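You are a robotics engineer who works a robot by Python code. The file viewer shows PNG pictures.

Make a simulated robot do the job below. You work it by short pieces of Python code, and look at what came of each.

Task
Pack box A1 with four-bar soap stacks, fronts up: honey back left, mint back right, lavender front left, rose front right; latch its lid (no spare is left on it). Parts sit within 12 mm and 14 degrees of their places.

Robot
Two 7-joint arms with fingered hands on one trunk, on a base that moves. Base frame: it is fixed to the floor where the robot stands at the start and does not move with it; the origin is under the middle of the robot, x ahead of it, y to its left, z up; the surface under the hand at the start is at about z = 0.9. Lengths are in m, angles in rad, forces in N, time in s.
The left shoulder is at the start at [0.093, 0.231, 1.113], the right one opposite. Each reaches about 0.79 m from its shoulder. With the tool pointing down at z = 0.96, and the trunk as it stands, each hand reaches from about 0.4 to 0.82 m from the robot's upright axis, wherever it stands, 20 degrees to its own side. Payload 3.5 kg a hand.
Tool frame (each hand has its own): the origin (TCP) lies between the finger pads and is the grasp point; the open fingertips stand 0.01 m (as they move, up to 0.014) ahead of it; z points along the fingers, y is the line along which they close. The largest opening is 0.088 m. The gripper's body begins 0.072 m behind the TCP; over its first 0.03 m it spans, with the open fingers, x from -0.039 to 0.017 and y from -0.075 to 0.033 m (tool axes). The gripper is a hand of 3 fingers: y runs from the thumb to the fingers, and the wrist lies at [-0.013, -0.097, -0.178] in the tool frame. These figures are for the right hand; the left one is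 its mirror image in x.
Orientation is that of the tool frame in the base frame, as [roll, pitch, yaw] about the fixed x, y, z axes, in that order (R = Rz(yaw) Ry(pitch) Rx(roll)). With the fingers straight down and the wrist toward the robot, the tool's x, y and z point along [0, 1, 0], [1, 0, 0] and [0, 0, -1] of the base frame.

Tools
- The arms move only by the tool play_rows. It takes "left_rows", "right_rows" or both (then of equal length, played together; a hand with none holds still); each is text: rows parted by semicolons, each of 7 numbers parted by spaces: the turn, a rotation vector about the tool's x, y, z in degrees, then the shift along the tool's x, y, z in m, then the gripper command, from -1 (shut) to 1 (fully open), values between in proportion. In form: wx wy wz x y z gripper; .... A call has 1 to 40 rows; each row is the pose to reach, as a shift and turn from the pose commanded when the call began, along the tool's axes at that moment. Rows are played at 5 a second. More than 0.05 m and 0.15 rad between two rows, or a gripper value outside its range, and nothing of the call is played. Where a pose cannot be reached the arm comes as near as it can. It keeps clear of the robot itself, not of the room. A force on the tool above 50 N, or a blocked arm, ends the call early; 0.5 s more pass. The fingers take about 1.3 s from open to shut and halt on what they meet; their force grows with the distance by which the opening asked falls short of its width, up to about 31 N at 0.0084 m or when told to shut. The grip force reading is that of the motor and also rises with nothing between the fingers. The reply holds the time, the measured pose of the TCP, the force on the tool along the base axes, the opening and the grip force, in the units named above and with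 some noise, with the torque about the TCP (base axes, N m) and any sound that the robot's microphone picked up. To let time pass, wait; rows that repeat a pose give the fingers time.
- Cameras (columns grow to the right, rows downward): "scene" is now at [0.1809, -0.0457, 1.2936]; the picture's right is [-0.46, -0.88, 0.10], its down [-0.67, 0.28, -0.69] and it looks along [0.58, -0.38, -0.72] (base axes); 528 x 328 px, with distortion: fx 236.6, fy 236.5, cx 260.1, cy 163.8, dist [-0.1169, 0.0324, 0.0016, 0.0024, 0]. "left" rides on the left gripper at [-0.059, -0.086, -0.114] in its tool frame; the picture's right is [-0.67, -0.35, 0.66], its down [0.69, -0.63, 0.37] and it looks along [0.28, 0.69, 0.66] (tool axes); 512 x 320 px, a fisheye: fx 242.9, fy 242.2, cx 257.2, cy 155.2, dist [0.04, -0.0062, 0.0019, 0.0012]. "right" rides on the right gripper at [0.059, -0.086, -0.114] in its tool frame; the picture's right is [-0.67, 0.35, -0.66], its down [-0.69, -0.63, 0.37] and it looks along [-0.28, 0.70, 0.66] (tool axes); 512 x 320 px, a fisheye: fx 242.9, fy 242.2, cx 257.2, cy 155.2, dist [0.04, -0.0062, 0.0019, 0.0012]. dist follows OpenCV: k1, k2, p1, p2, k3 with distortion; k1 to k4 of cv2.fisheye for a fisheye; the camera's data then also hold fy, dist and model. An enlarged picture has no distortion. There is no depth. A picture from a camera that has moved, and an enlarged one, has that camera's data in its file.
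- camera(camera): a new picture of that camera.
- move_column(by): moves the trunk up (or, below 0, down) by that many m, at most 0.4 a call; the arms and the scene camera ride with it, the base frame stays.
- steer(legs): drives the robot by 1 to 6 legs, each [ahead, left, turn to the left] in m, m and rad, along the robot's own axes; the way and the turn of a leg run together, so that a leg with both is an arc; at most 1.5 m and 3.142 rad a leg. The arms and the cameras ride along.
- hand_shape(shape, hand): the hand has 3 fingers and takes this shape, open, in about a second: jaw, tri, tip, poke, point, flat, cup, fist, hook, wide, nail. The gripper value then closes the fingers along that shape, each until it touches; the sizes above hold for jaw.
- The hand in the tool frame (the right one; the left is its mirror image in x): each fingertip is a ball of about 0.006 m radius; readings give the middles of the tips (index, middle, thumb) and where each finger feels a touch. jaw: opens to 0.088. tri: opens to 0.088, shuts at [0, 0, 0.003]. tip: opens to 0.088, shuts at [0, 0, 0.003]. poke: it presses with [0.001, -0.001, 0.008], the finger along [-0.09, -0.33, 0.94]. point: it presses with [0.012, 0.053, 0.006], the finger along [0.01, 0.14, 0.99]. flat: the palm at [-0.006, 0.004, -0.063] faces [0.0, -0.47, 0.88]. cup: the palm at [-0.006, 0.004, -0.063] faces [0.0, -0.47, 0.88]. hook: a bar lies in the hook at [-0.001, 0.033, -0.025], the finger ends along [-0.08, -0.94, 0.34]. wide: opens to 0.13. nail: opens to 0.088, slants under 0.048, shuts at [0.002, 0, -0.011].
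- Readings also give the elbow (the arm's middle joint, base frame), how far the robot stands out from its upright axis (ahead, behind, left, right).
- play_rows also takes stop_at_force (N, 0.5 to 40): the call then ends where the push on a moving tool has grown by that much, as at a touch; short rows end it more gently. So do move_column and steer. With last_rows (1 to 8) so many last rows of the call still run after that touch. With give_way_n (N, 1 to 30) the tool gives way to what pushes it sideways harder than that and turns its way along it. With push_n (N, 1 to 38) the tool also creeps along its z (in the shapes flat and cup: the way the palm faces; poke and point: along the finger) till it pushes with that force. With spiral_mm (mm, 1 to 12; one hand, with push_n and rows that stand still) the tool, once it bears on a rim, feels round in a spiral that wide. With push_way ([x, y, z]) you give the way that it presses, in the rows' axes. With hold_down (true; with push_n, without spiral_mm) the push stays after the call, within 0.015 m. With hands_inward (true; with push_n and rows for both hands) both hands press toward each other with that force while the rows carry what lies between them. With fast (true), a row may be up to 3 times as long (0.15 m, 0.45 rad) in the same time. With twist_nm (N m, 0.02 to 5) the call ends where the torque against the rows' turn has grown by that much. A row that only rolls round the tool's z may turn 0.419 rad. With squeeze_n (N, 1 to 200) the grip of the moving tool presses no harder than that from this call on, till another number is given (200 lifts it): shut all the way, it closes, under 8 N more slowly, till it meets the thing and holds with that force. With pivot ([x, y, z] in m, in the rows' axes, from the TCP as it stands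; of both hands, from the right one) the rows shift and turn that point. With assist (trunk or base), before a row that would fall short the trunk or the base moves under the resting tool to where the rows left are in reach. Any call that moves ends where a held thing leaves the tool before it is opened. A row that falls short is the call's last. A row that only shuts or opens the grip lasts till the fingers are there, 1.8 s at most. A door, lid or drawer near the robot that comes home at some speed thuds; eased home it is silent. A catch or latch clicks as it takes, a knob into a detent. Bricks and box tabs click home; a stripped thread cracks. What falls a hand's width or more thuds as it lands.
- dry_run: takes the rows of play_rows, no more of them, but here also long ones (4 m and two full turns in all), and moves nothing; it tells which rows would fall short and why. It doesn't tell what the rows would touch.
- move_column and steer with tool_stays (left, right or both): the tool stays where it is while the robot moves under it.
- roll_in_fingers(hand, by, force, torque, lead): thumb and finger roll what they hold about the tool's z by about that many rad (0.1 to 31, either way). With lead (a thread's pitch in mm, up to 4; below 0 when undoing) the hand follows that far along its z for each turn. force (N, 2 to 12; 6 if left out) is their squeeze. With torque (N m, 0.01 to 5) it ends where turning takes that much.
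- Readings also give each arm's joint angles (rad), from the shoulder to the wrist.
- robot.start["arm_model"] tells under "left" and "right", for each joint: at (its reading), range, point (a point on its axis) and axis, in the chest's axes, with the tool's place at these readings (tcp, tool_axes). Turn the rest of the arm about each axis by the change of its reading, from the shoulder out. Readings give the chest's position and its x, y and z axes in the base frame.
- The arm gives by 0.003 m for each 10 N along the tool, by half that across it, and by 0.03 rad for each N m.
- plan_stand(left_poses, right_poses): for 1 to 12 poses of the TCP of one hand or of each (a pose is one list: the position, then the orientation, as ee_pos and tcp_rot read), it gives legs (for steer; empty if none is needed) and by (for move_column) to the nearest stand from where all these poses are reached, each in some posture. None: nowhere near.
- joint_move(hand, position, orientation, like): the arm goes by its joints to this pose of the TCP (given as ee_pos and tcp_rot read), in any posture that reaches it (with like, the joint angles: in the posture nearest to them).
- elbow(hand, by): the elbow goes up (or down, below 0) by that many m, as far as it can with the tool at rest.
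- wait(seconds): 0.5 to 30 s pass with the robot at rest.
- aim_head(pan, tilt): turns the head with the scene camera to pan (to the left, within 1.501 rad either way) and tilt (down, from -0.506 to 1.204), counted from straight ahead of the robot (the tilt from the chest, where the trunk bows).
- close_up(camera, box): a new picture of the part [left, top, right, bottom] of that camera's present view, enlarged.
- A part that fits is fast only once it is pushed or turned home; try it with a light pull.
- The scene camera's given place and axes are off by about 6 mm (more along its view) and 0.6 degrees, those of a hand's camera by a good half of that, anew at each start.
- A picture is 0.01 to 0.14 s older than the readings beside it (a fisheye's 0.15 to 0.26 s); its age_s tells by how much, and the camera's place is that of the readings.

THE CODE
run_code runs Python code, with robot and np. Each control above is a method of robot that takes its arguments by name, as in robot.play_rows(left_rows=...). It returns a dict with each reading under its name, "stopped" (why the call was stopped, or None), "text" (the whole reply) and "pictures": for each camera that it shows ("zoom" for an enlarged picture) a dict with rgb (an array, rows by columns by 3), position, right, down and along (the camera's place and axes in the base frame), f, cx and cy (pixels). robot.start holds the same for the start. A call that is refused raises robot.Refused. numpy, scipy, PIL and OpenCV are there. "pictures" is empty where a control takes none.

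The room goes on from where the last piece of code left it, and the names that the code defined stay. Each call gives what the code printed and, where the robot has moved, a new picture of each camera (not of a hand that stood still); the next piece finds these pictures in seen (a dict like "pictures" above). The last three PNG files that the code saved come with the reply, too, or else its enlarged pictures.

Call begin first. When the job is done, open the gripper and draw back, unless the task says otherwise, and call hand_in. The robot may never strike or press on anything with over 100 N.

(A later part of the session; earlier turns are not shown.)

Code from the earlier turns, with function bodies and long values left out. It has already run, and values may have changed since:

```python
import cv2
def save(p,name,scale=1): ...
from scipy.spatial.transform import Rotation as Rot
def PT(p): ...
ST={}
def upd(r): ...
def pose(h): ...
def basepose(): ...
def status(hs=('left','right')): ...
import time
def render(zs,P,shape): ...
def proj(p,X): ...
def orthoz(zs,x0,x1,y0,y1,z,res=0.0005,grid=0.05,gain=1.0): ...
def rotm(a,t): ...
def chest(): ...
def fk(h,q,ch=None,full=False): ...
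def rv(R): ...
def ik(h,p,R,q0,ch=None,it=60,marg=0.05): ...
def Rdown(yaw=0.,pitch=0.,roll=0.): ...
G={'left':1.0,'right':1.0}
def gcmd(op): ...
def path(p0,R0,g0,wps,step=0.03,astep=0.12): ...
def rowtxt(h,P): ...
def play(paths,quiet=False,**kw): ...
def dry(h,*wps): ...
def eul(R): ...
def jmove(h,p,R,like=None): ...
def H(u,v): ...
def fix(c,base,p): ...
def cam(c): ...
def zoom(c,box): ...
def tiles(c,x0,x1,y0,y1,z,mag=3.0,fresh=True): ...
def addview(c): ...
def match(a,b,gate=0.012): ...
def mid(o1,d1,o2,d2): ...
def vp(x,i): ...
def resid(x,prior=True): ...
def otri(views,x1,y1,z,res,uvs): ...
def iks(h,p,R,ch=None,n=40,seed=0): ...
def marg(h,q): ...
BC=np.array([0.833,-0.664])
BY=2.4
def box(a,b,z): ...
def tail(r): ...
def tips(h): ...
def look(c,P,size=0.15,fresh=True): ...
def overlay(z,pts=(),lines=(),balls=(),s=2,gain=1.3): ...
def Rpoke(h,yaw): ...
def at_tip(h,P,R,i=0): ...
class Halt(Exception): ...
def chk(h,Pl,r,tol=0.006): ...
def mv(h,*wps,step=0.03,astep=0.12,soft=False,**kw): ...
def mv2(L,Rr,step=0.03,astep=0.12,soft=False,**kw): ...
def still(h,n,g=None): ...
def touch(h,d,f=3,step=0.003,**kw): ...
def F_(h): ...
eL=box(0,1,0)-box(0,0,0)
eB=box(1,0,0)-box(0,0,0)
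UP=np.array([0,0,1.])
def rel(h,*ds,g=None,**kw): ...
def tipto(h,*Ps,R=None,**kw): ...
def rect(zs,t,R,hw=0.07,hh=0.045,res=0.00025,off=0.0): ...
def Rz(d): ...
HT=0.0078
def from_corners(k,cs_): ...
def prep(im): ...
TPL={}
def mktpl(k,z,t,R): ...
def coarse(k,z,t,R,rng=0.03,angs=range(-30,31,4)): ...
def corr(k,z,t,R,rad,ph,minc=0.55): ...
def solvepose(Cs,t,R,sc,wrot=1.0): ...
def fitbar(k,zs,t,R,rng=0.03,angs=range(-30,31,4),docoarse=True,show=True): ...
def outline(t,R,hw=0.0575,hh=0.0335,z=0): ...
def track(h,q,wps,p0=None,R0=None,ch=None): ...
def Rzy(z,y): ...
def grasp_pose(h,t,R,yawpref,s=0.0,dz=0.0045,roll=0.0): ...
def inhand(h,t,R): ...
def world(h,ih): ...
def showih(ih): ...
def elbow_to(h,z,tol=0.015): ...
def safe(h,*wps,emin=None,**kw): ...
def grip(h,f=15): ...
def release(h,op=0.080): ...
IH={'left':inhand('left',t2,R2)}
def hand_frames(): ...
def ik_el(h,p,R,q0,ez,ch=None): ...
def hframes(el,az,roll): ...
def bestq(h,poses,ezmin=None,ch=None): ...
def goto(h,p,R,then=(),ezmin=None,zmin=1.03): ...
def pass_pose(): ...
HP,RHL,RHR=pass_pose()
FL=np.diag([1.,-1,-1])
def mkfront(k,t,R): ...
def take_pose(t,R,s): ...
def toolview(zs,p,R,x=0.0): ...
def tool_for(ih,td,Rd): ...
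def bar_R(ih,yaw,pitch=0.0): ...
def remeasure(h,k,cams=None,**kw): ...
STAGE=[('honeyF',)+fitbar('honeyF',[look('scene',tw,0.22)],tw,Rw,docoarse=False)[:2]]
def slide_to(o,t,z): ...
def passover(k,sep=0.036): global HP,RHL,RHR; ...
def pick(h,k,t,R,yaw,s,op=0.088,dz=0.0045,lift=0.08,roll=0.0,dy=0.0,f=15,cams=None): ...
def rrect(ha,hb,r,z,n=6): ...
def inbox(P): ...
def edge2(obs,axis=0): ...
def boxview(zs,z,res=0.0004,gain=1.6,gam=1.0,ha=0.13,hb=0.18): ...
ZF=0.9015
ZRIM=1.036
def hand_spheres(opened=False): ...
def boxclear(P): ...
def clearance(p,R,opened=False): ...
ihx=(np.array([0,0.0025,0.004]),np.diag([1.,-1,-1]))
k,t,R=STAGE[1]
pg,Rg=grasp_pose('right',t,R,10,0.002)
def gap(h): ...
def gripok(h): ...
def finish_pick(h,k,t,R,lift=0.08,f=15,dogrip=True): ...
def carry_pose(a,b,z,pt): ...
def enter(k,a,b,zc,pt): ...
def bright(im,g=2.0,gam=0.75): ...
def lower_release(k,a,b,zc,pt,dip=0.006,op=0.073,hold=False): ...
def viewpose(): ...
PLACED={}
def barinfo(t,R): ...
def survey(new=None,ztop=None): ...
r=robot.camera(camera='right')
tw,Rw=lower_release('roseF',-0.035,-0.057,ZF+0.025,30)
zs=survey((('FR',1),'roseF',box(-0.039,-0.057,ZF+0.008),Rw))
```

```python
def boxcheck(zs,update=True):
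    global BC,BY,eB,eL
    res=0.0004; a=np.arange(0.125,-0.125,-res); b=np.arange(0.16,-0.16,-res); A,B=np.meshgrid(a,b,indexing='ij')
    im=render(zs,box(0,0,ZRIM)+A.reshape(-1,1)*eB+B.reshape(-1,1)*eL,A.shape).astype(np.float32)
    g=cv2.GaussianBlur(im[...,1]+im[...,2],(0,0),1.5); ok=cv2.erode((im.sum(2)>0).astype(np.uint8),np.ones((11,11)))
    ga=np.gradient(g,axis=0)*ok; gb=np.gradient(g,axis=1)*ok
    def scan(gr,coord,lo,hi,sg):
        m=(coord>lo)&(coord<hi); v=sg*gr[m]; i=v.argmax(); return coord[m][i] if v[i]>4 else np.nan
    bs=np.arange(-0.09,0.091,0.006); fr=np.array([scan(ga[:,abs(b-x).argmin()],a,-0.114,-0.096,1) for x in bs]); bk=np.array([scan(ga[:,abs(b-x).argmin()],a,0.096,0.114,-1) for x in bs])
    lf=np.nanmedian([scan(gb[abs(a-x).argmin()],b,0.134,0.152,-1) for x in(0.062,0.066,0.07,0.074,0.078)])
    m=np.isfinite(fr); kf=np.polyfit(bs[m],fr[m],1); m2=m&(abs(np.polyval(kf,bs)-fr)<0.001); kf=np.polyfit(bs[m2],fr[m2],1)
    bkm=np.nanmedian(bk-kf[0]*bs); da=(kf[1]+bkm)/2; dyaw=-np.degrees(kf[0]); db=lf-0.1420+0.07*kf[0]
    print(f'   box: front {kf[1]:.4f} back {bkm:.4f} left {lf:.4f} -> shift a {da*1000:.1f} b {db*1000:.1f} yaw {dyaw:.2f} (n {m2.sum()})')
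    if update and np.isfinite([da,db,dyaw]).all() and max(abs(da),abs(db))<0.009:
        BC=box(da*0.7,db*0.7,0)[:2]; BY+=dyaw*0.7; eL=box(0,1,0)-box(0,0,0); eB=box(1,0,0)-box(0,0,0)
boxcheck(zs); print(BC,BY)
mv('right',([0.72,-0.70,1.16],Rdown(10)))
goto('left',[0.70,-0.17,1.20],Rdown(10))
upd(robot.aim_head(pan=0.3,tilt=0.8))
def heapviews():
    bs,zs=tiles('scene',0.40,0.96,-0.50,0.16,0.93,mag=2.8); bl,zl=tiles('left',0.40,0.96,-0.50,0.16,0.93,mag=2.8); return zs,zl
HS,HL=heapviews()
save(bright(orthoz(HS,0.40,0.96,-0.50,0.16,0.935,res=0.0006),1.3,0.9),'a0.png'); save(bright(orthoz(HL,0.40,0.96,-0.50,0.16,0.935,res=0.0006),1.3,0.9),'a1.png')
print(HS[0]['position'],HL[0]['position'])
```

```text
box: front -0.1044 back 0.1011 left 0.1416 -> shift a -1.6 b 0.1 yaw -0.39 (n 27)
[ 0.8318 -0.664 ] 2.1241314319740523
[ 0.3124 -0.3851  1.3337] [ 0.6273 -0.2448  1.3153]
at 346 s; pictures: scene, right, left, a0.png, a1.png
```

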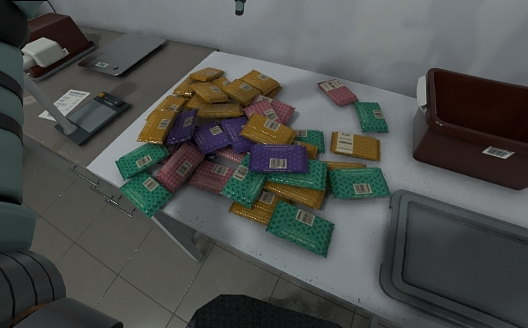

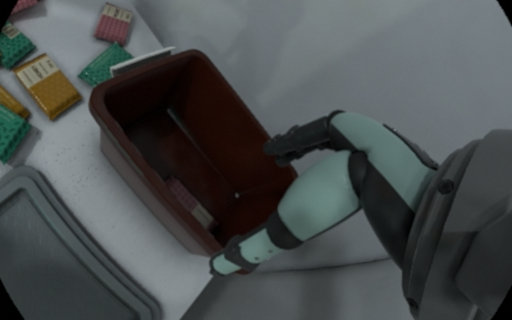

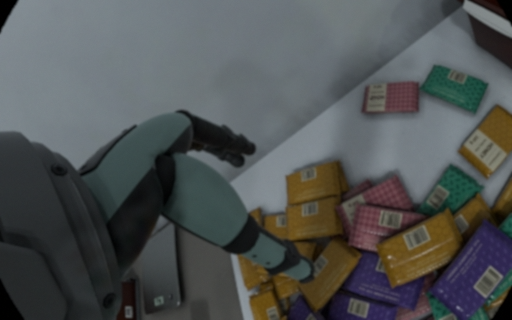

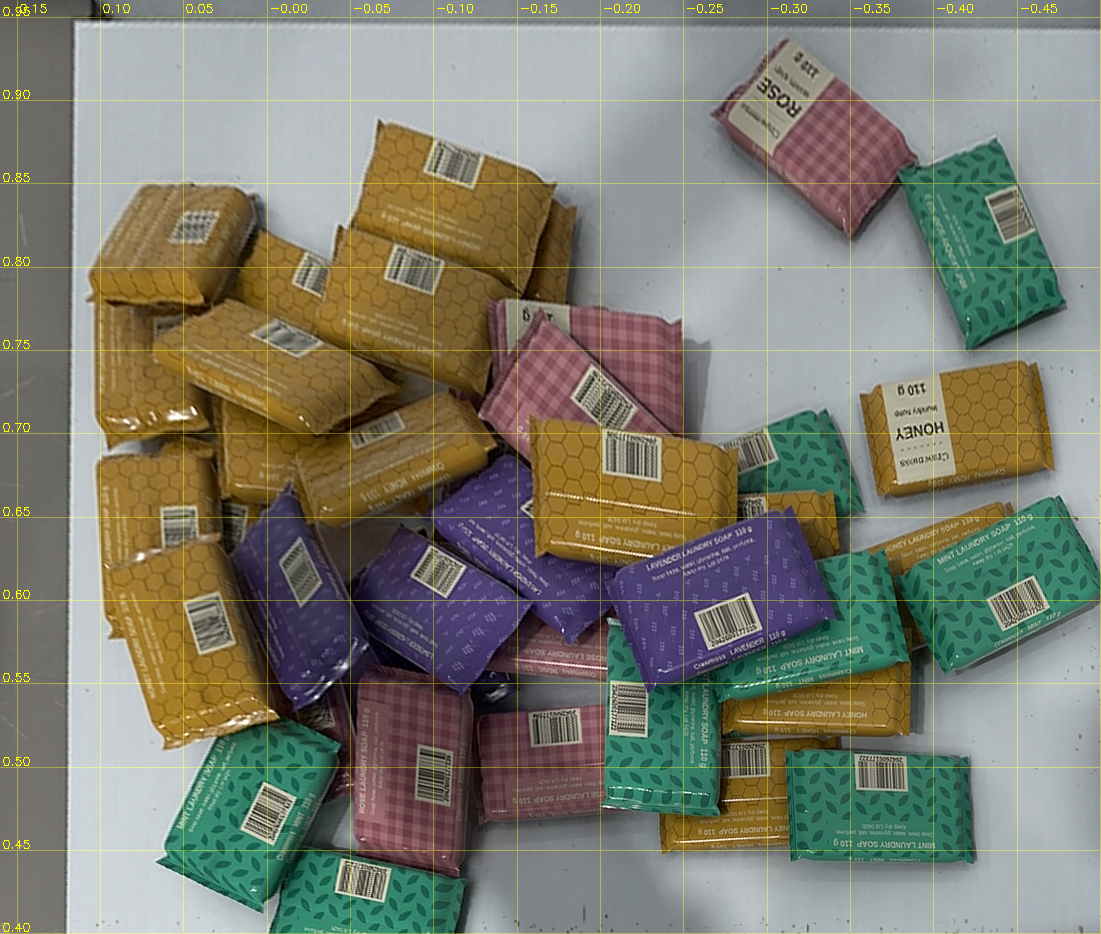

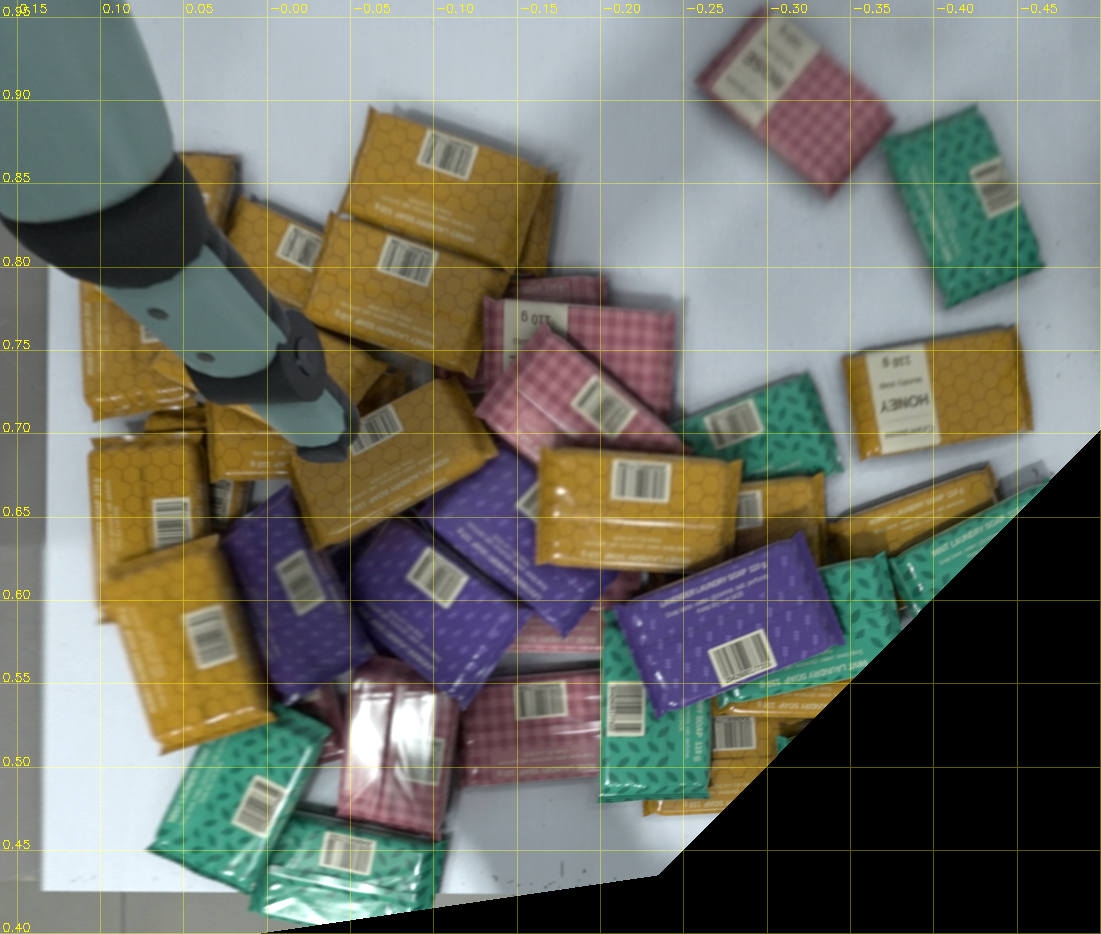

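```python
HEAP={}
def find(name,k,xy,yaw,z0=0.935,cams=('scene','left'),tilt=None,**kw):
    t=np.r_[xy,z0-HT]; R=Rz(yaw) if tilt is None else Rz(yaw)@Rot.from_rotvec(np.radians(np.r_[tilt,0])).as_matrix()
    zs=[look(c,t,0.24 if c=='scene' else 0.18,fresh=False) for c in cams]
    print(name,end=' '); t,R,inl=fitbar(k,zs,t,R,**{**dict(rng=0.025,angs=range(-12,13,4)),**kw}); HEAP[name]=(k,t,R); return zs
t0=time.time()
for a in [('lav1','lav',(0.587,-0.277),-69),('lav2','lav',(0.597,-0.11),55),('lav3','lav',(0.60,-0.017),17),('lav4','lav',(0.633,-0.152),52),('honeyA','honey',(0.666,-0.221),87),
  ('mintC','mint',(0.585,-0.32),107),('mintD','mint',(0.531,-0.236),180),('roseA','rose',(0.498,-0.089),-3),('roseB','rose',(0.717,-0.185),47),('roseC','roseF',(0.744,-0.19),86),
  ('roseD','rose',(0.51,-0.182),92),('honeyB','honey',(0.576,0.049),17),('honeyC','honey',(0.687,-0.077),118),('mintE','mint',(0.471,0.01),-30),('roseL','roseF',(0.89,-0.32),45),('mintL','mint',(0.83,-0.43),22)]:
    try: find(*a)
    except Exception as e: print('fail',e)
print(time.time()-t0)
def heapplot(name='a0.png',zs=None):
    zs=zs or HS; im=bright(orthoz(zs,0.40,0.96,-0.50,0.16,0.935,res=0.0006,grid=0),1.3,0.9); o=zs[0]['position']
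    f=lambda P:np.array([[(0.16-q[1])/0.0006,(0.96-q[0])/0.0006] for q in (slide_to(o,p,0.935) for p in P)]).astype(np.int32)
    for n,(k,t,R) in HEAP.items():
        cv2.polylines(im,[f(outline(t,R))],False,(0,255,255),1,cv2.LINE_AA); cv2.putText(im,n,tuple(int(x) for x in f([t])[0]-[25,0]),0,0.55,(255,255,255),2)
    save(im,name)
heapplot()
```

```text
lav1 lav: t [ 0.5875 -0.2762  0.9542] yaw -69.3 n [0. 0. 1.] inl [47, 50] [0.71, 0.6]
lav2 lav: t [ 0.5972 -0.0951  0.9313] yaw 54.5 n [0.1  0.18 0.98] inl [40, 37] [0.32, 0.37]
lav3 lav: t [ 0.6204 -0.0092  0.9272] yaw 5.0 n [0. 0. 1.] inl [0, 0] [0.16, 0.18]
lav4 lav: t [ 0.6394 -0.1557  0.9265] yaw 48.9 n [ 0.14 -0.13  0.98] inl [30, 30] [0.17, 0.4]
honeyA honey: t [ 0.6514 -0.2244  0.9444] yaw 86.9 n [-0.17 -0.09  0.98] inl [26, 31] [0.48, 0.31]
mintC mint: t [ 0.5756 -0.3063  0.9236] yaw 100.7 n [ 0.01 -0.1   0.99] inl [0, 3] [0.3, 0.19]
mintD mint: t [ 0.5345 -0.2348  0.9248] yaw 177.6 n [-0.   -0.11  0.99] inl [35, 31] [0.6, 0.61]
roseA rose: t [ 0.506  -0.073   0.9148] yaw -11.8 n [-0.19  0.04  0.98] inl [44, 0] [0.55, 0.1]
roseB rose: t [ 0.7019 -0.1906  0.9285] yaw 50.4 n [-0.21 -0.04  0.98] inl [22, 22] [0.25, 0.33]
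roseC roseF: t [ 0.7588 -0.1853  0.9327] yaw 90.1 n [ 0.54 -0.16  0.83] inl [5, 5] [0.23, 0.19]
roseD rose: t [ 0.5162 -0.1618  0.905 ] yaw 94.7 n [-0. -0.  1.] inl [38, 20] [0.56, 0.32]
honeyB honey: t [0.5731 0.0407 0.9379] yaw 17.6 n [-0. -0.  1.] inl [44, 0] [0.71, 0.08]
honeyC honey: t [ 0.6857 -0.0737  0.9319] yaw 120.5 n [ 0.21 -0.01  0.98] inl [10, 9] [0.22, 0.24]
mintE mint: t [0.4834 0.023  0.9204] yaw -27.2 n [0.01 0.   1.  ] inl [47, 0] [0.55, 0.0]
roseL roseF: t [ 0.9198 -0.3219  0.9056] yaw 50.9 n [-0. -0.  1.] inl [51, 51] [0.59, 0.64]
mintL mint: t [ 0.8529 -0.4308  0.905 ] yaw 21.8 n [0. 0. 1.] inl [54, 54] [0.66, 0.67]
69.13191413879395
at 373 s; pictures: a0.png
```

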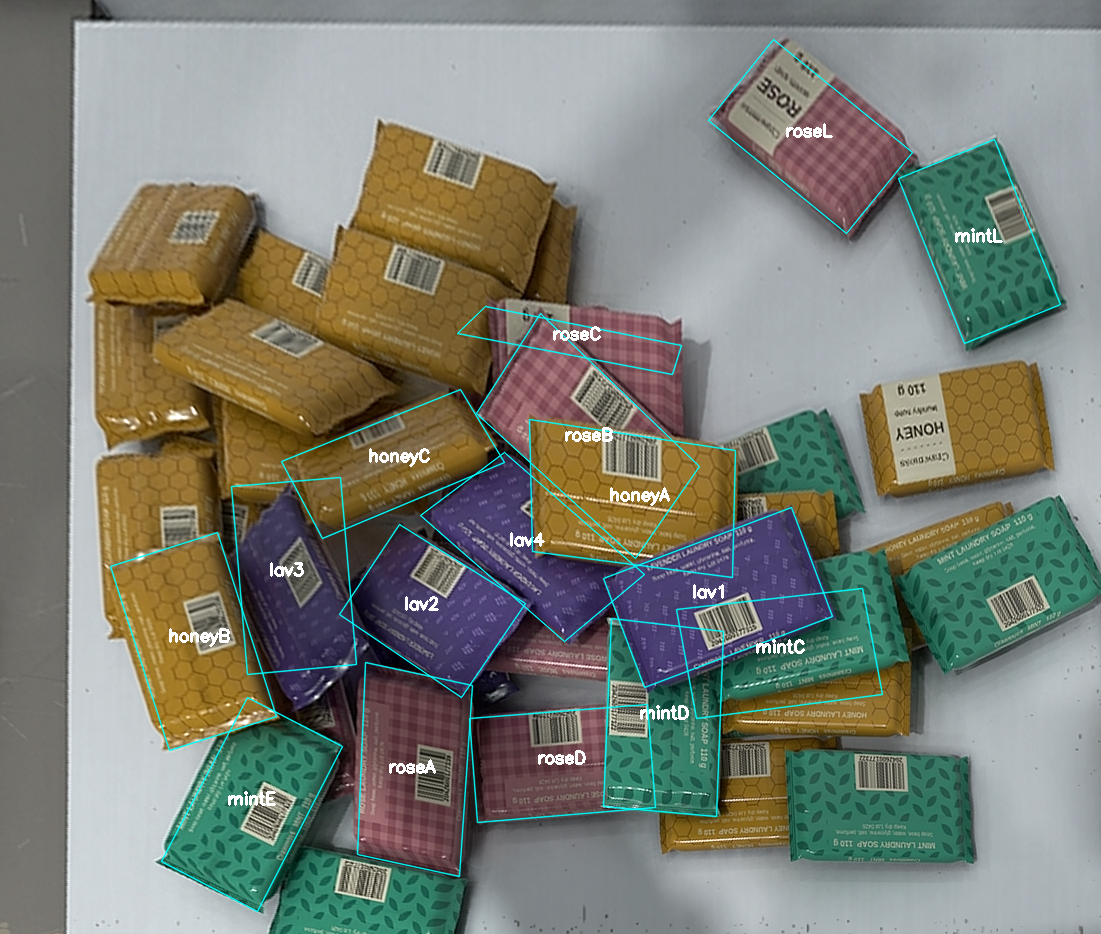

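```python
del HEAP['lav3'],HEAP['mintC'],HEAP['roseC']
def pass_pose(mode='A'):
    b=basepose(); hd=np.degrees(b[2]); f=np.array([np.cos(b[2]),np.sin(b[2]),0]); o=np.r_[b[:2],0]
    if mode=='A': A_,B_=hframes(0,hd,-35); return o+0.55*f+1.17*UP,A_,B_
    el,az,roll,d,z=PASSB
    return o+d*f+z*UP,hframes(el,hd+az,roll)[0],hframes(el,hd+az,roll+180)[1]
for PASSB in[(-40,0,100,0.55,1.22),(-40,0,100,0.55,1.26),(-30,10,105,0.55,1.24),(-30,0,100,0.55,1.24),(20,0,-80,0.55,1.22),(30,-10,-75,0.55,1.22),(30,0,-80,0.56,1.24)]:
    hp,A_,B_=pass_pose('B'); l=bestq('left',[(hp,A_),(hp-0.07*A_[:,2],A_)],1.07); r_=bestq('right',[(hp-0.1*B_[:,2],B_),(hp,B_)],1.01)
    print(PASSB,'L',round(l[0],2),None if l[1] is None else l[1].round(1),l[2],'R',round(r_[0],2),None if r_[1] is None else r_[1].round(1),r_[2])
k,t,R=HEAP['lav1']; pg,Rg=grasp_pose('left',t,R,20,-0.018)
goto('left',pg+0.13*UP,Rg,then=[(pg,Rg)],ezmin=1.12)
pick('left',k,t,R,20,-0.018,op=0.082); HEAP.pop('lav1'); status(['left'])
```

```text
(-40, 0, 100, 0.55, 1.22) L 0.49 [ 1.4  0.2  0.2  1.2  2.2 -2.  -0.2] [ 0.4935 -0.1524  1.0708] R 0.25 [ 0.9  0.8 -0.4  1.6  2.6 -1.1  2.2] [ 0.5125 -0.7781  1.01  ]
(-40, 0, 100, 0.55, 1.26) L 0.16 [ 1.5  0.5 -0.3  1.1  2.6 -1.5 -0.5] [ 0.4868 -0.0777  1.1301] R 0.37 [ 1.   0.7 -0.2  1.6  2.5 -1.2  2.4] [ 0.5218 -0.7591  1.0101]
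(-30, 10, 105, 0.55, 1.24) L 0.33 [ 1.3  0.5 -0.2  1.4  2.4 -1.2 -0.6] [ 0.4692 -0.0625  1.0703] R 0.28 [ 1.1  0.7 -0.2  1.3  2.6 -1.6  2.4] [ 0.5447 -0.736   1.04  ]
(-30, 0, 100, 0.55, 1.24) L 0.27 [ 1.3  0.4 -0.1  1.2  2.5 -1.5 -0.5] [ 0.4833 -0.1009  1.0705] R 0.35 [ 1.   0.8 -0.3  1.6  2.5 -1.3  2.5] [ 0.5271 -0.7782  1.04  ]
(20, 0, -80, 0.55, 1.22) L 0.28 [ 1.3  0.8 -0.5  1.6  2.3 -1.2  2.7] [ 0.4454 -0.008   1.1002] R -0.0 [ 1.2  0.6 -0.1  1.2  2.9 -1.5 -0.7] [ 0.5615 -0.7121  1.0703]
(30, -10, -75, 0.55, 1.22) L 0.24 [ 1.2  0.7 -0.5  1.4  2.5 -1.2  2.4] [ 0.4506 -0.0277  1.07  ] R 0.38 [ 1.2  0.6  0.   1.4  2.5 -1.5 -0.4] [ 0.5633 -0.7033  1.0702]
(30, 0, -80, 0.56, 1.24) L 0.31 [ 1.3  0.8 -0.6  1.5  2.4 -1.   2.5] [ 0.4442 -0.0064  1.1   ] R 0.06 [ 1.4  0.6 -0.2  1.   2.8 -1.6 -0.5] [ 0.5752 -0.6963  1.1302]
lav: t [ 0.5873 -0.2764  0.9543] yaw -69.2 n [ 0.01 -0.    1.  ] inl [20, 26] 
  at grasp, off (tool mm) [-0.2  0.2  1.1] [-0.2  0.9 -0.6]  
  grip 0.0758 14.3 [[-0.0048, 0.0396, 0.0059], [0.0093, 0.0383, 0.0025], [-0.0006, -0.0397, 0.0035]] [-0.9  0.3  0.3]
   inliers [18, 30]   in hand: t(mm) [17.5  0.4  6.3] u [-0.999  0.003 -0.038] v [ 0.003  1.    -0.007] n [ 0.038 -0.007 -0.999]
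left p [ 0.5943 -0.2947  1.0332] x [-0.35  0.94 -0.  ] y [ 0.94  0.35 -0.01] z [-0.01 -0.01 -1.  ] F [ 0.8  0.2 -1.8] op 0.0751 gf 14.9 elb [ 0.464 -0.033  1.2  ] q [ 1.72  0.84 -1.18  2.17  1.96 -2.25  2.64]
base [ 0.167  -0.4276  0.1605] chest [ 0.1851 -0.4255  1.1406] out [0.568, 0.265, 0.401, 0.579] trunk [-0.219, 0.236] t 386.3 stopped None
at 387 s; pictures: scene, left, 619_zoom.png, 624_zoom.png, 626_zoom.png
```

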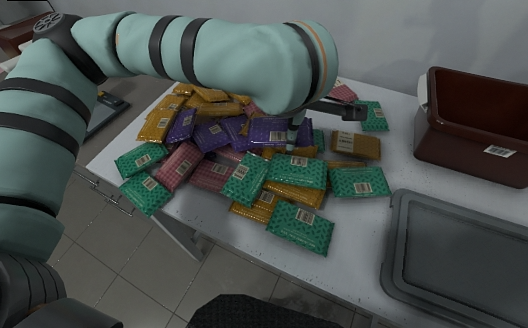

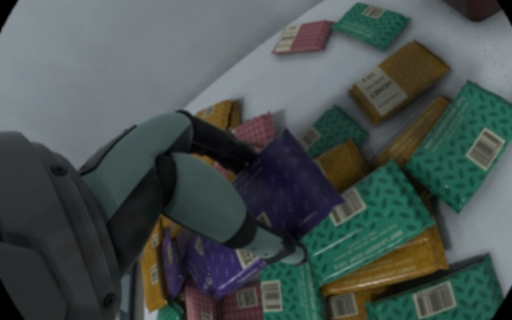

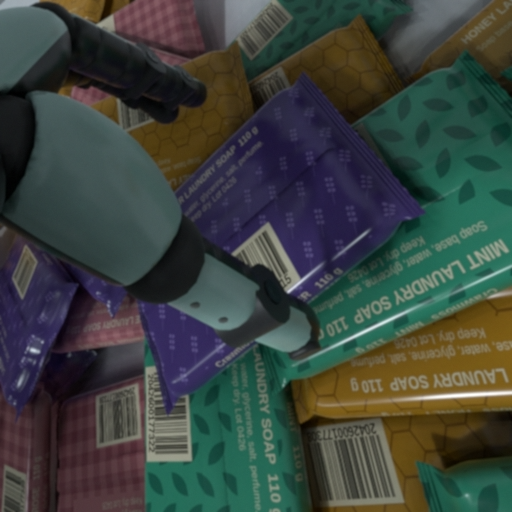

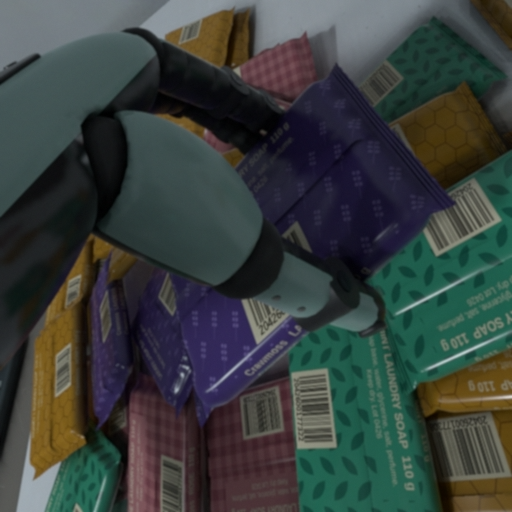

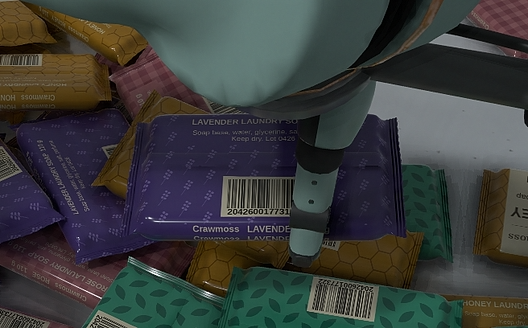

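```python
PASSB=(-40,0,100,0.55,1.235)
def pass1(k,mode,sep=0.035):
    global HP,RHL,RHR
    HP,RHL,RHR=pass_pose(mode); sg=np.sign((RHL@IH['left'][0])@RHR[:,0])
    goto('left',HP,RHL,ezmin=1.07 if mode=='B' else None)
    if G['right']<1: mv('right',(None,None,1.0))
    goto('right',HP-0.10*RHR[:,2]+sg*sep*RHR[:,0],RHR,then=[(HP+sg*sep*RHR[:,0],RHR)],ezmin=1.02 if mode=='B' else None)
    t,R=world('left',IH['left'])
    if k+'F' in TPL:
        t1,R1,inl=fitbar(k+'F',[look('right',t,0.17)],t,R@FL,docoarse=False,show=False); R1=R1@FL
        t2,R2,inl2=fitbar(k,[look('left',t,0.15)],t,R,docoarse=False,show=False)
        print('  front/back inliers',inl,inl2,'differ mm',((t1-t2)@RHR*1000).round(1),np.degrees(rv(R1.T@R2)).round(1))
        if inl[0]>=25 and inl2[0]>=14 and np.linalg.norm(t1-t2)<0.006: t=(t1+t2)/2; R=R1
        elif inl[0]>=30: t,R=t1,R1
        else: raise Halt('unsure pose')
    else:
        t1,R1,inl=fitbar(k,[look('left',t,0.15),look('scene',t,0.2)],t,R,docoarse=False)
        if sum(inl)>=14: t,R=t1,R1
        mkfront(k,t,R)
    IH['left']=inhand('left',t,R); showih(IH['left'])
    return t,R,sg*sep
def pass2(k,t,R,off):
    pt,Rt=take_pose(t,R,0); s=(pose('left')[0]-t)@Rt[:,0]+off; pt=pt+s*Rt[:,0]+0.001*Rt[:,1]+0.0005*Rt[:,2]
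    if np.linalg.norm(rv(Rt.T@RHR))>0.3 or abs(s)>0.03: raise Halt(f'bar askew {s}')
    mv('right',(pt-0.03*Rt[:,2],Rt,1.0)); mv('right',(pt,Rt),step=0.005,stop_at_force=4)
    grip('right')
    if not gripok('right'): raise Halt('odd grip')
    release('left',0.088); mv('left',(pose('left')[0]-0.07*pose('left')[1][:,2],),step=0.02)
    IH['right']=inhand('right',t,R@FL); remeasure('right',k+'F')
    if not gripok('right'): raise Halt('lost grip')
mv('left',([0.64,-0.28,1.16],Rdown(0)))
upd(robot.aim_head(pan=0.0,tilt=0.45))
PS=pass1('lav','B'); status()
save(overlay(look('right',PS[0],0.2),lines=[outline(PS[0],PS[1])]),'a0.png',0.7); save(TPL['lavF'],'a1.png',2)
```

```text
Traceback (most recent call last):
  File "code67", line 34, in <module>
    PS=pass1('lav','B'); status()
  File "code67", line 6, in pass1
    goto('left',HP,RHL,ezmin=1.07 if mode=='B' else None)
    ~~~~^^^^^^^^^^^^^^^^^^^^^^^^^^^^^^^^^^^^^^^^^^^^^^^^^
  File "code41", line 21, in goto
    r=jmove(h,p,R,q)
  File "code10", line 55, in jmove
    r=upd(robot.joint_move(hand=h,position=[float(x) for x in toB(p)],orientation=eul(R),**kw)); t=tail(r)
          ~~~~~~~~~~~~~~~~^^^^^^^^^^^^^^^^^^^^^^^^^^^^^^^^^^^^^^^^^^^^^^^^^^^^^^^^^^^^^^^^^^^^
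Refused: it found no way there; nothing moved
at 392 s; pictures: scene, left
```

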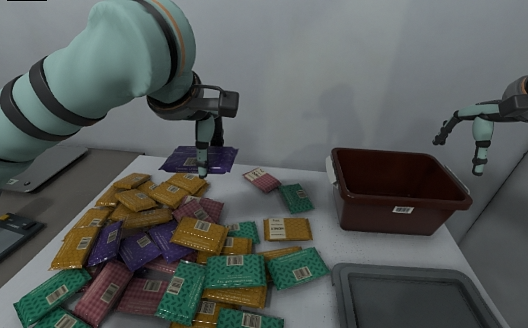

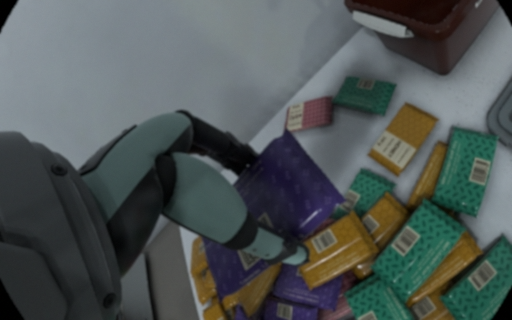

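```python
HP,RHL,RHR=pass_pose('B'); print(HP); print(RHL.T); print(RHR.T)
print(dry('left',([0.68,-0.32,1.18],Rdown(-60)),(HP,RHL)))
print(track('left',np.array(ST['left_joint angles']),[([0.68,-0.32,1.18],Rdown(-60)),(HP,RHL)]))
```

```text
[ 0.7099 -0.3397  1.235 ]
[[ 0.99    0.0472  0.133 ]
 [-0.0703 -0.6526  0.7544]
 [ 0.1224 -0.7562 -0.6428]]
[[ 0.99    0.0472  0.133 ]
 [ 0.0703  0.6526 -0.7544]
 [-0.1224  0.7562  0.6428]]
every row is in reach
left fingertips at the last pose, as now bent (base frame): [[0.651, -0.457, 1.26], [0.664, -0.455, 1.261], [0.668, -0.406, 1.203]]
(array([ 1.4124,  0.2071,  0.226 ,  1.1829,  2.2335, -1.9544, -0.2126]), 0.6084920367300792, array([[ 0.462 , -0.0282,  1.1989],
       [ 0.4674, -0.0338,  1.1841],
       [ 0.4726, -0.0412,  1.1715],
       [ 0.4775, -0.05  ,  1.1616],
       [ 0.4823, -0.06  ,  1.1545],
       [ 0.4869, -0.0709,  1.1504],
       [ 0.4913, -0.0825,  1.1493],
       [ 0.4954, -0.0949,  1.151 ],
       [ 0.4955, -0.0976,  1.134 ],
       [ 0.4955, -0.1028,  1.1185],
       [ 0.4955, -0.1102,  1.1051],
       [ 0.4957, -0.1192,  1.0942],
       [ 0.4961, -0.1294,  1.0864],
       [ 0.4968, -0.1402,  1.0819],
       [ 0.498 , -0.151 ,  1.0812]]))
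at 394 s; pictures: scene
```

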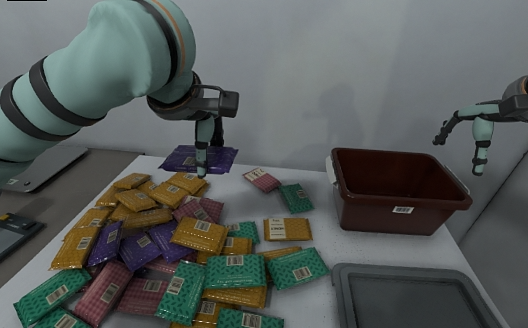

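```python
_goto=goto
def goto(h,p,R,then=(),ezmin=None,zmin=1.03):
    try: return _goto(h,p,R,then,ezmin,zmin)
    except robot.Refused as e:
        p0,R0=pose(h); pm=(p0+np.array(p))/2; pm[2]=max(pm[2],min(p0[2],p[2]))+0.01; Rm=R0@Rot.from_rotvec(rv(R0.T@R)/2).as_matrix()
        print('  (joint move refused, via middle pose)')
        if h=='left' and abs(rv(R0.T@R)).max()>1.5: Rm=Rdown(-60); pm[2]=max(pm[2],1.16)
        _goto(h,pm,Rm,(),None,zmin); return _goto(h,p,R,then,ezmin,zmin)
PS=pass1('lav','B'); status()
save(overlay(look('right',PS[0],0.2),lines=[outline(PS[0],PS[1])]),'a0.png',0.7); save(TPL['lavF'],'a1.png',2)
```

```text
(joint move refused, via middle pose)
Traceback (most recent call last):
  File "code67", line 6, in pass1
    goto('left',HP,RHL,ezmin=1.07 if mode=='B' else None)
    ~~~~^^^^^^^^^^^^^^^^^^^^^^^^^^^^^^^^^^^^^^^^^^^^^^^^^
  File "code69", line 9, in goto
    _goto(h,pm,Rm,(),None,zmin); return _goto(h,p,R,then,ezmin,zmin)
                                        ~~~~~^^^^^^^^^^^^^^^^^^^^^^^
  File "code41", line 21, in goto
    r=jmove(h,p,R,q)
  File "code10", line 55, in jmove
    r=upd(robot.joint_move(hand=h,position=[float(x) for x in toB(p)],orientation=eul(R),**kw)); t=tail(r)
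          ~~~~~~~~~~~~~~~~^^^^^^^^^^^^^^^^^^^^^^^^^^^^^^^^^^^^^^^^^^^^^^^^^^^^^^^^^^^^^^^^^^^^
Refused: it found no way there; nothing moved
at 398 s; pictures: scene, left
```

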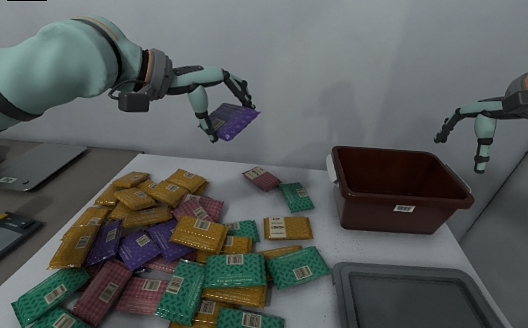

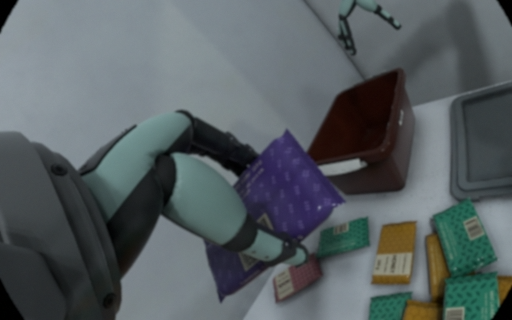

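```python
def goto(h,p,R,then=(),ezmin=None,zmin=1.03):
    p0,R0=pose(h)
    if np.linalg.norm(p0-p)<0.003 and np.linalg.norm(rv(R0.T@R))<0.02: return
    try: return _goto(h,p,R,then,ezmin,zmin)
    except robot.Refused as e:
        print('  (joint move refused, using rows)'); w=[(np.array(p),R)]
        if h=='left' and np.linalg.norm(rv(R0.T@R))>1.6:
            pm=(p0+np.array(p))/2; pm[2]=max(pm[2],1.17); w=[(pm,Rdown(-60))]+w
        d=dry(h,*w)
        if 'every row' not in d: raise Halt(d)
        return safe(h,*w,emin=1.035 if h=='left' else 0.98)
PS=pass1('lav','B'); status()
save(overlay(look('right',PS[0],0.2),lines=[outline(PS[0],PS[1])]),'a0.png',0.7); save(TPL['lavF'],'a1.png',2)
```

```text
(joint move refused, using rows)
Traceback (most recent call last):
  File "code70", line 13, in <module>
    PS=pass1('lav','B'); status()
  File "code67", line 8, in pass1
    goto('right',HP-0.10*RHR[:,2]+sg*sep*RHR[:,0],RHR,then=[(HP+sg*sep*RHR[:,0],RHR)],ezmin=1.02 if mode=='B' else None)
    ~~~~^^^^^^^^^^^^^^^^^^^^^^^^^^^^^^^^^^^^^^^^^^^^^^^^^^^^^^^^^^^^^^^^^^^^^^^^^^^^^^^^^^^^^^^^^^^^^^^^^^^^^^^^^^^^^^^^
  File "code70", line 5, in goto
    try: return _goto(h,p,R,then,ezmin,zmin)
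                ~~~~~^^^^^^^^^^^^^^^^^^^^^^^
  File "code41", line 20, in goto
    if tz<min(zmin,T_[0][0][2]-0.012,p[2]-0.012) or ez<min(1.04,T_[0][2][3][2]-0.01) or ey<-1.01: raise Halt(f'path {h}: tcp z {tz:.3f} elbow z {ez:.3f} y {ey:.3f}')
                                                                                                  ^^^^^^^^^^^^^^^^^^^^^^^^^^^^^^^^^^^^^^^^^^^^^^^^^^^^^^^^^^^^^^^^^^^
Halt: path right: tcp z 1.148 elbow z 1.020 y -0.901
at 402 s; pictures: scene, left
```

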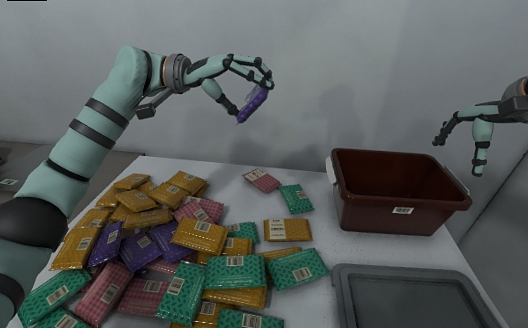

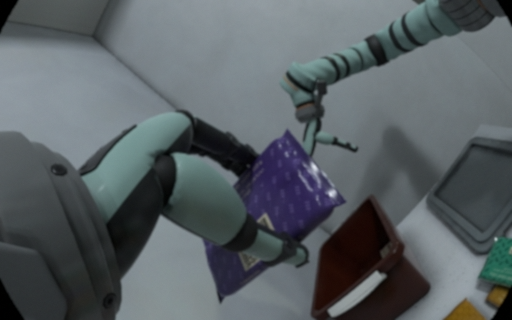

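```python
def roomclear(h,q):
    p,R,pts,_=fk(h,q,None,True); n,c,r=hand_spheres(True); c=c*([1,1,1] if h=='right' else [-1,1,1])
    C=[p+c@R.T]; Rr_=[r]
    if G[h]<0: C.append(p+np.array([[x,y,0.004] for x in(-0.075,0.075) for y in(-0.035,0.035)])@R.T); Rr_.append(np.full(4,0.008))
    for s in np.linspace(0,1,7): C.append([pts[3]+(pts[5]-pts[3])*s]); Rr_.append([0.058-0.008*s])
    C=np.vstack(C); Rr_=np.concatenate(Rr_); m=9
    for lo,hi in[((0.72,-0.835),(0.95,-0.495,1.045)),((0.40,-0.83),(1.0,0.18,0.92)),((0.40,-0.48),(0.92,0.16,0.975)),((0.40,0.18),(1.0,1.0,1.15))]:
        d=np.c_[np.maximum(np.maximum(lo[0]-C[:,0],C[:,0]-hi[0]),0),np.maximum(np.maximum(lo[1]-C[:,1],C[:,1]-hi[1]),0),np.maximum(C[:,2]-hi[2],0)]
        if hi[2]==1.15: d[:,1]=np.maximum(0.26-C[:,1],0)
        m=min(m,(np.linalg.norm(d,axis=1)-Rr_).min())
    return min(m,(C[:,1]-Rr_+1.10).min(),(1.02-C[:,0]-Rr_).min())
def _goto(h,p,R,then=(),ezmin=None,zmin=None):
    m,q,e=bestq(h,[(p,R)]+list(then),ezmin)
    if m<0.03: raise Halt(f'no posture for {h}: {m} {q}')
    q0=np.array(ST[h+'_joint angles']); cl=[roomclear(h,q0+(q-q0)*s) for s in np.linspace(0,1,14)]
    if min(cl)<min(0.02,cl[0]-0.004,cl[-1]-0.004) or cl[-1]<0.012: raise Halt(f'path {h}: clearances {np.round(cl,3)}')
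    r=jmove(h,p,R,q)
    if 'leant' in r['text'] or not chk(h,(np.array(p),R),r,0.008): status([h]); raise Halt('goto short')
    return r
PS=pass1('lav','B'); status()
save(overlay(look('right',PS[0],0.2),lines=[outline(PS[0],PS[1])]),'a0.png',0.7); save(TPL['lavF'],'a1.png',2)
```

```text
Traceback (most recent call last):
  File "code71", line 21, in <module>
    PS=pass1('lav','B'); status()
  File "code67", line 8, in pass1
    goto('right',HP-0.10*RHR[:,2]+sg*sep*RHR[:,0],RHR,then=[(HP+sg*sep*RHR[:,0],RHR)],ezmin=1.02 if mode=='B' else None)
    ~~~~^^^^^^^^^^^^^^^^^^^^^^^^^^^^^^^^^^^^^^^^^^^^^^^^^^^^^^^^^^^^^^^^^^^^^^^^^^^^^^^^^^^^^^^^^^^^^^^^^^^^^^^^^^^^^^^^
  File "code70", line 5, in goto
    try: return _goto(h,p,R,then,ezmin,zmin)
                ~~~~~^^^^^^^^^^^^^^^^^^^^^^^
  File "code71", line 17, in _goto
    if min(cl)<min(0.02,cl[0]-0.004,cl[-1]-0.004) or cl[-1]<0.012: raise Halt(f'path {h}: clearances {np.round(cl,3)}')
                                                                   ^^^^^^^^^^^^^^^^^^^^^^^^^^^^^^^^^^^^^^^^^^^^^^^^^^^^
Halt: path right: clearances [0.106 0.098 0.091 0.085 0.079 0.076 0.074 0.078 0.08  0.083 0.076 0.055 0.032 0.009]
at 402 s; pictures: none, as the robot has not moved
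```

```python
import inspect
PASSB=(-35,0,100,0.535,1.26)
def pass1(k,mode,sep=0.035):
    global HP,RHL,RHR
    HP,RHL,RHR=pass_pose(mode); sg=np.sign((RHL@IH['left'][0])@RHR[:,0])
    goto('left',HP,RHL,ezmin=1.07 if mode=='B' else None)
    if G['right']<1: mv('right',(None,None,1.0))
    goto('right',HP-(0.08 if mode=='B' else 0.10)*RHR[:,2]+sg*sep*RHR[:,0],RHR,then=[(HP+sg*sep*RHR[:,0],RHR)],ezmin=1.04 if mode=='B' else None)
    t,R=world('left',IH['left'])
    if k+'F' in TPL:
        t1,R1,inl=fitbar(k+'F',[look('right',t,0.17)],t,R@FL,docoarse=False,show=False); R1=R1@FL
        t2,R2,inl2=fitbar(k,[look('left',t,0.15)],t,R,docoarse=False,show=False)
        print('  front/back inliers',inl,inl2,'differ mm',((t1-t2)@RHR*1000).round(1),np.degrees(rv(R1.T@R2)).round(1))
        if inl[0]>=25 and inl2[0]>=14 and np.linalg.norm(t1-t2)<0.006: t=(t1+t2)/2; R=R1
        elif inl[0]>=30: t,R=t1,R1
        elif inl2[0]>=18 and np.linalg.norm(t2-t)<0.005: t,R=t2,R2
        else: raise Halt('unsure pose')
    else:
        t1,R1,inl=fitbar(k,[look('left',t,0.15),look('scene',t,0.2)],t,R,docoarse=False)
        if sum(inl)>=14: t,R=t1,R1
        mkfront(k,t,R)
    IH['left']=inhand('left',t,R); showih(IH['left'])
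    return t,R,sg*sep
PS=pass1('lav','B'); status()
save(overlay(look('right',PS[0],0.2),lines=[outline(PS[0],PS[1])]),'a0.png',0.7); save(TPL['lavF'],'a1.png',2)
```

```text
lav: t [ 0.7135 -0.3463  1.2583] yaw -180.0 n [-0.05  0.8   0.6 ] inl [21, 0] 
   in hand: t(mm) [16.5  0.2  7.3] u [-0.997  0.01  -0.075] v [0.009 1.    0.016] n [ 0.075  0.015 -0.997]
left p [ 0.6962 -0.3412  1.26  ] x [0.99 0.05 0.14] y [-0.08 -0.59  0.81] z [ 0.13 -0.81 -0.58] F [ 0.2 -0.8 -0.1] op 0.0748 gf 15.0 elb [ 0.481 -0.074  1.101] q [ 1.39  0.51 -0.2   1.28  2.52 -1.46 -0.45]
right p [ 0.7416 -0.405   1.2187] x [0.99 0.06 0.14] y [ 0.08  0.58 -0.81] z [-0.13  0.81  0.57] F [ 0.2  0.  -1. ] op 0.0821 gf 0.1 elb [ 0.523 -0.784  1.269] q [ 1.99  1.15 -1.91  1.53 -2.22 -1.01  1.32]
base [ 0.167  -0.4276  0.1605] chest [ 0.1857 -0.4256  1.1426] out [0.629, 0.265, 0.37, 0.486] trunk [-0.219, 0.236] t 409.6 stopped None
at 411 s; pictures: scene, right, left, a0.png, a1.png
```

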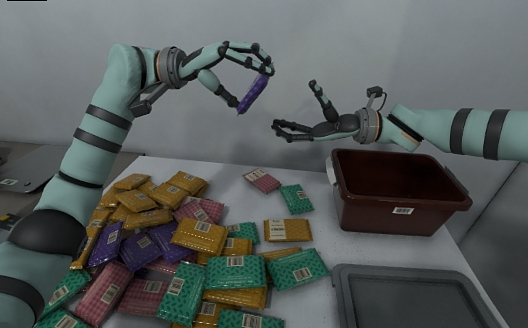

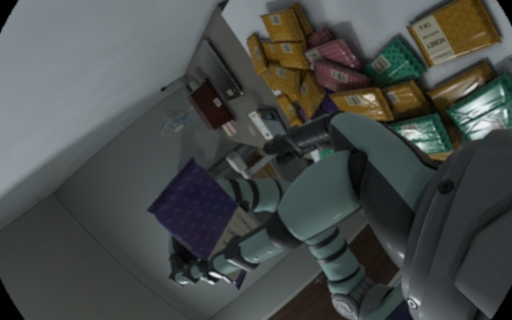

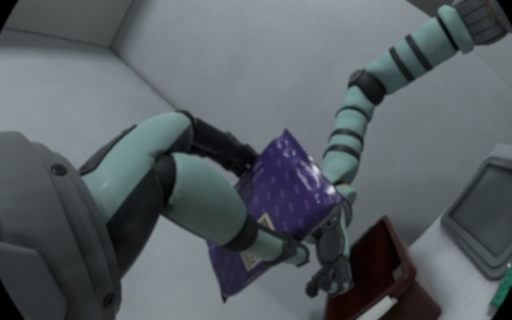

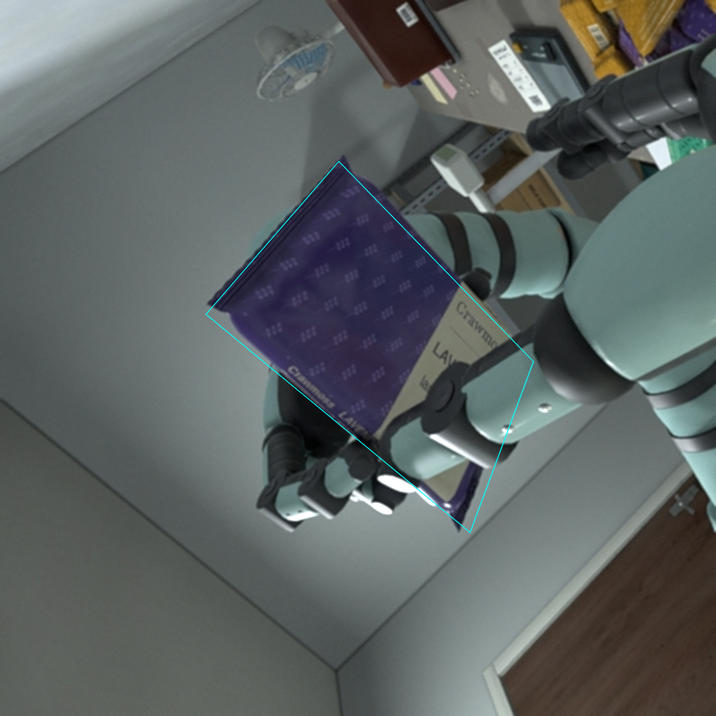

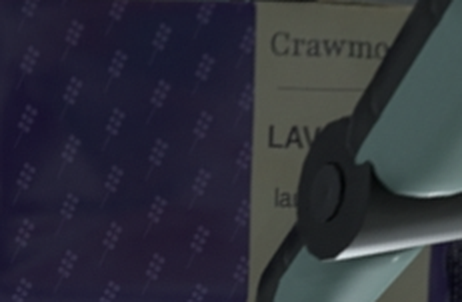

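```python
t,R,off=PS
save(overlay(look('scene',t,0.16),lines=[outline(t,R)],balls=tips('left')),'a0.png')
mv('right',(pose('right')[0]-0.045*RHR[:,1]-0.02*RHR[:,2]-0.02*RHR[:,0],))
zq=look('right',t,0.17); save(overlay(zq,lines=[outline(t,R)]),'a1.png')
```

```text
at 416 s; pictures: scene, right, a0.png, a1.png
```

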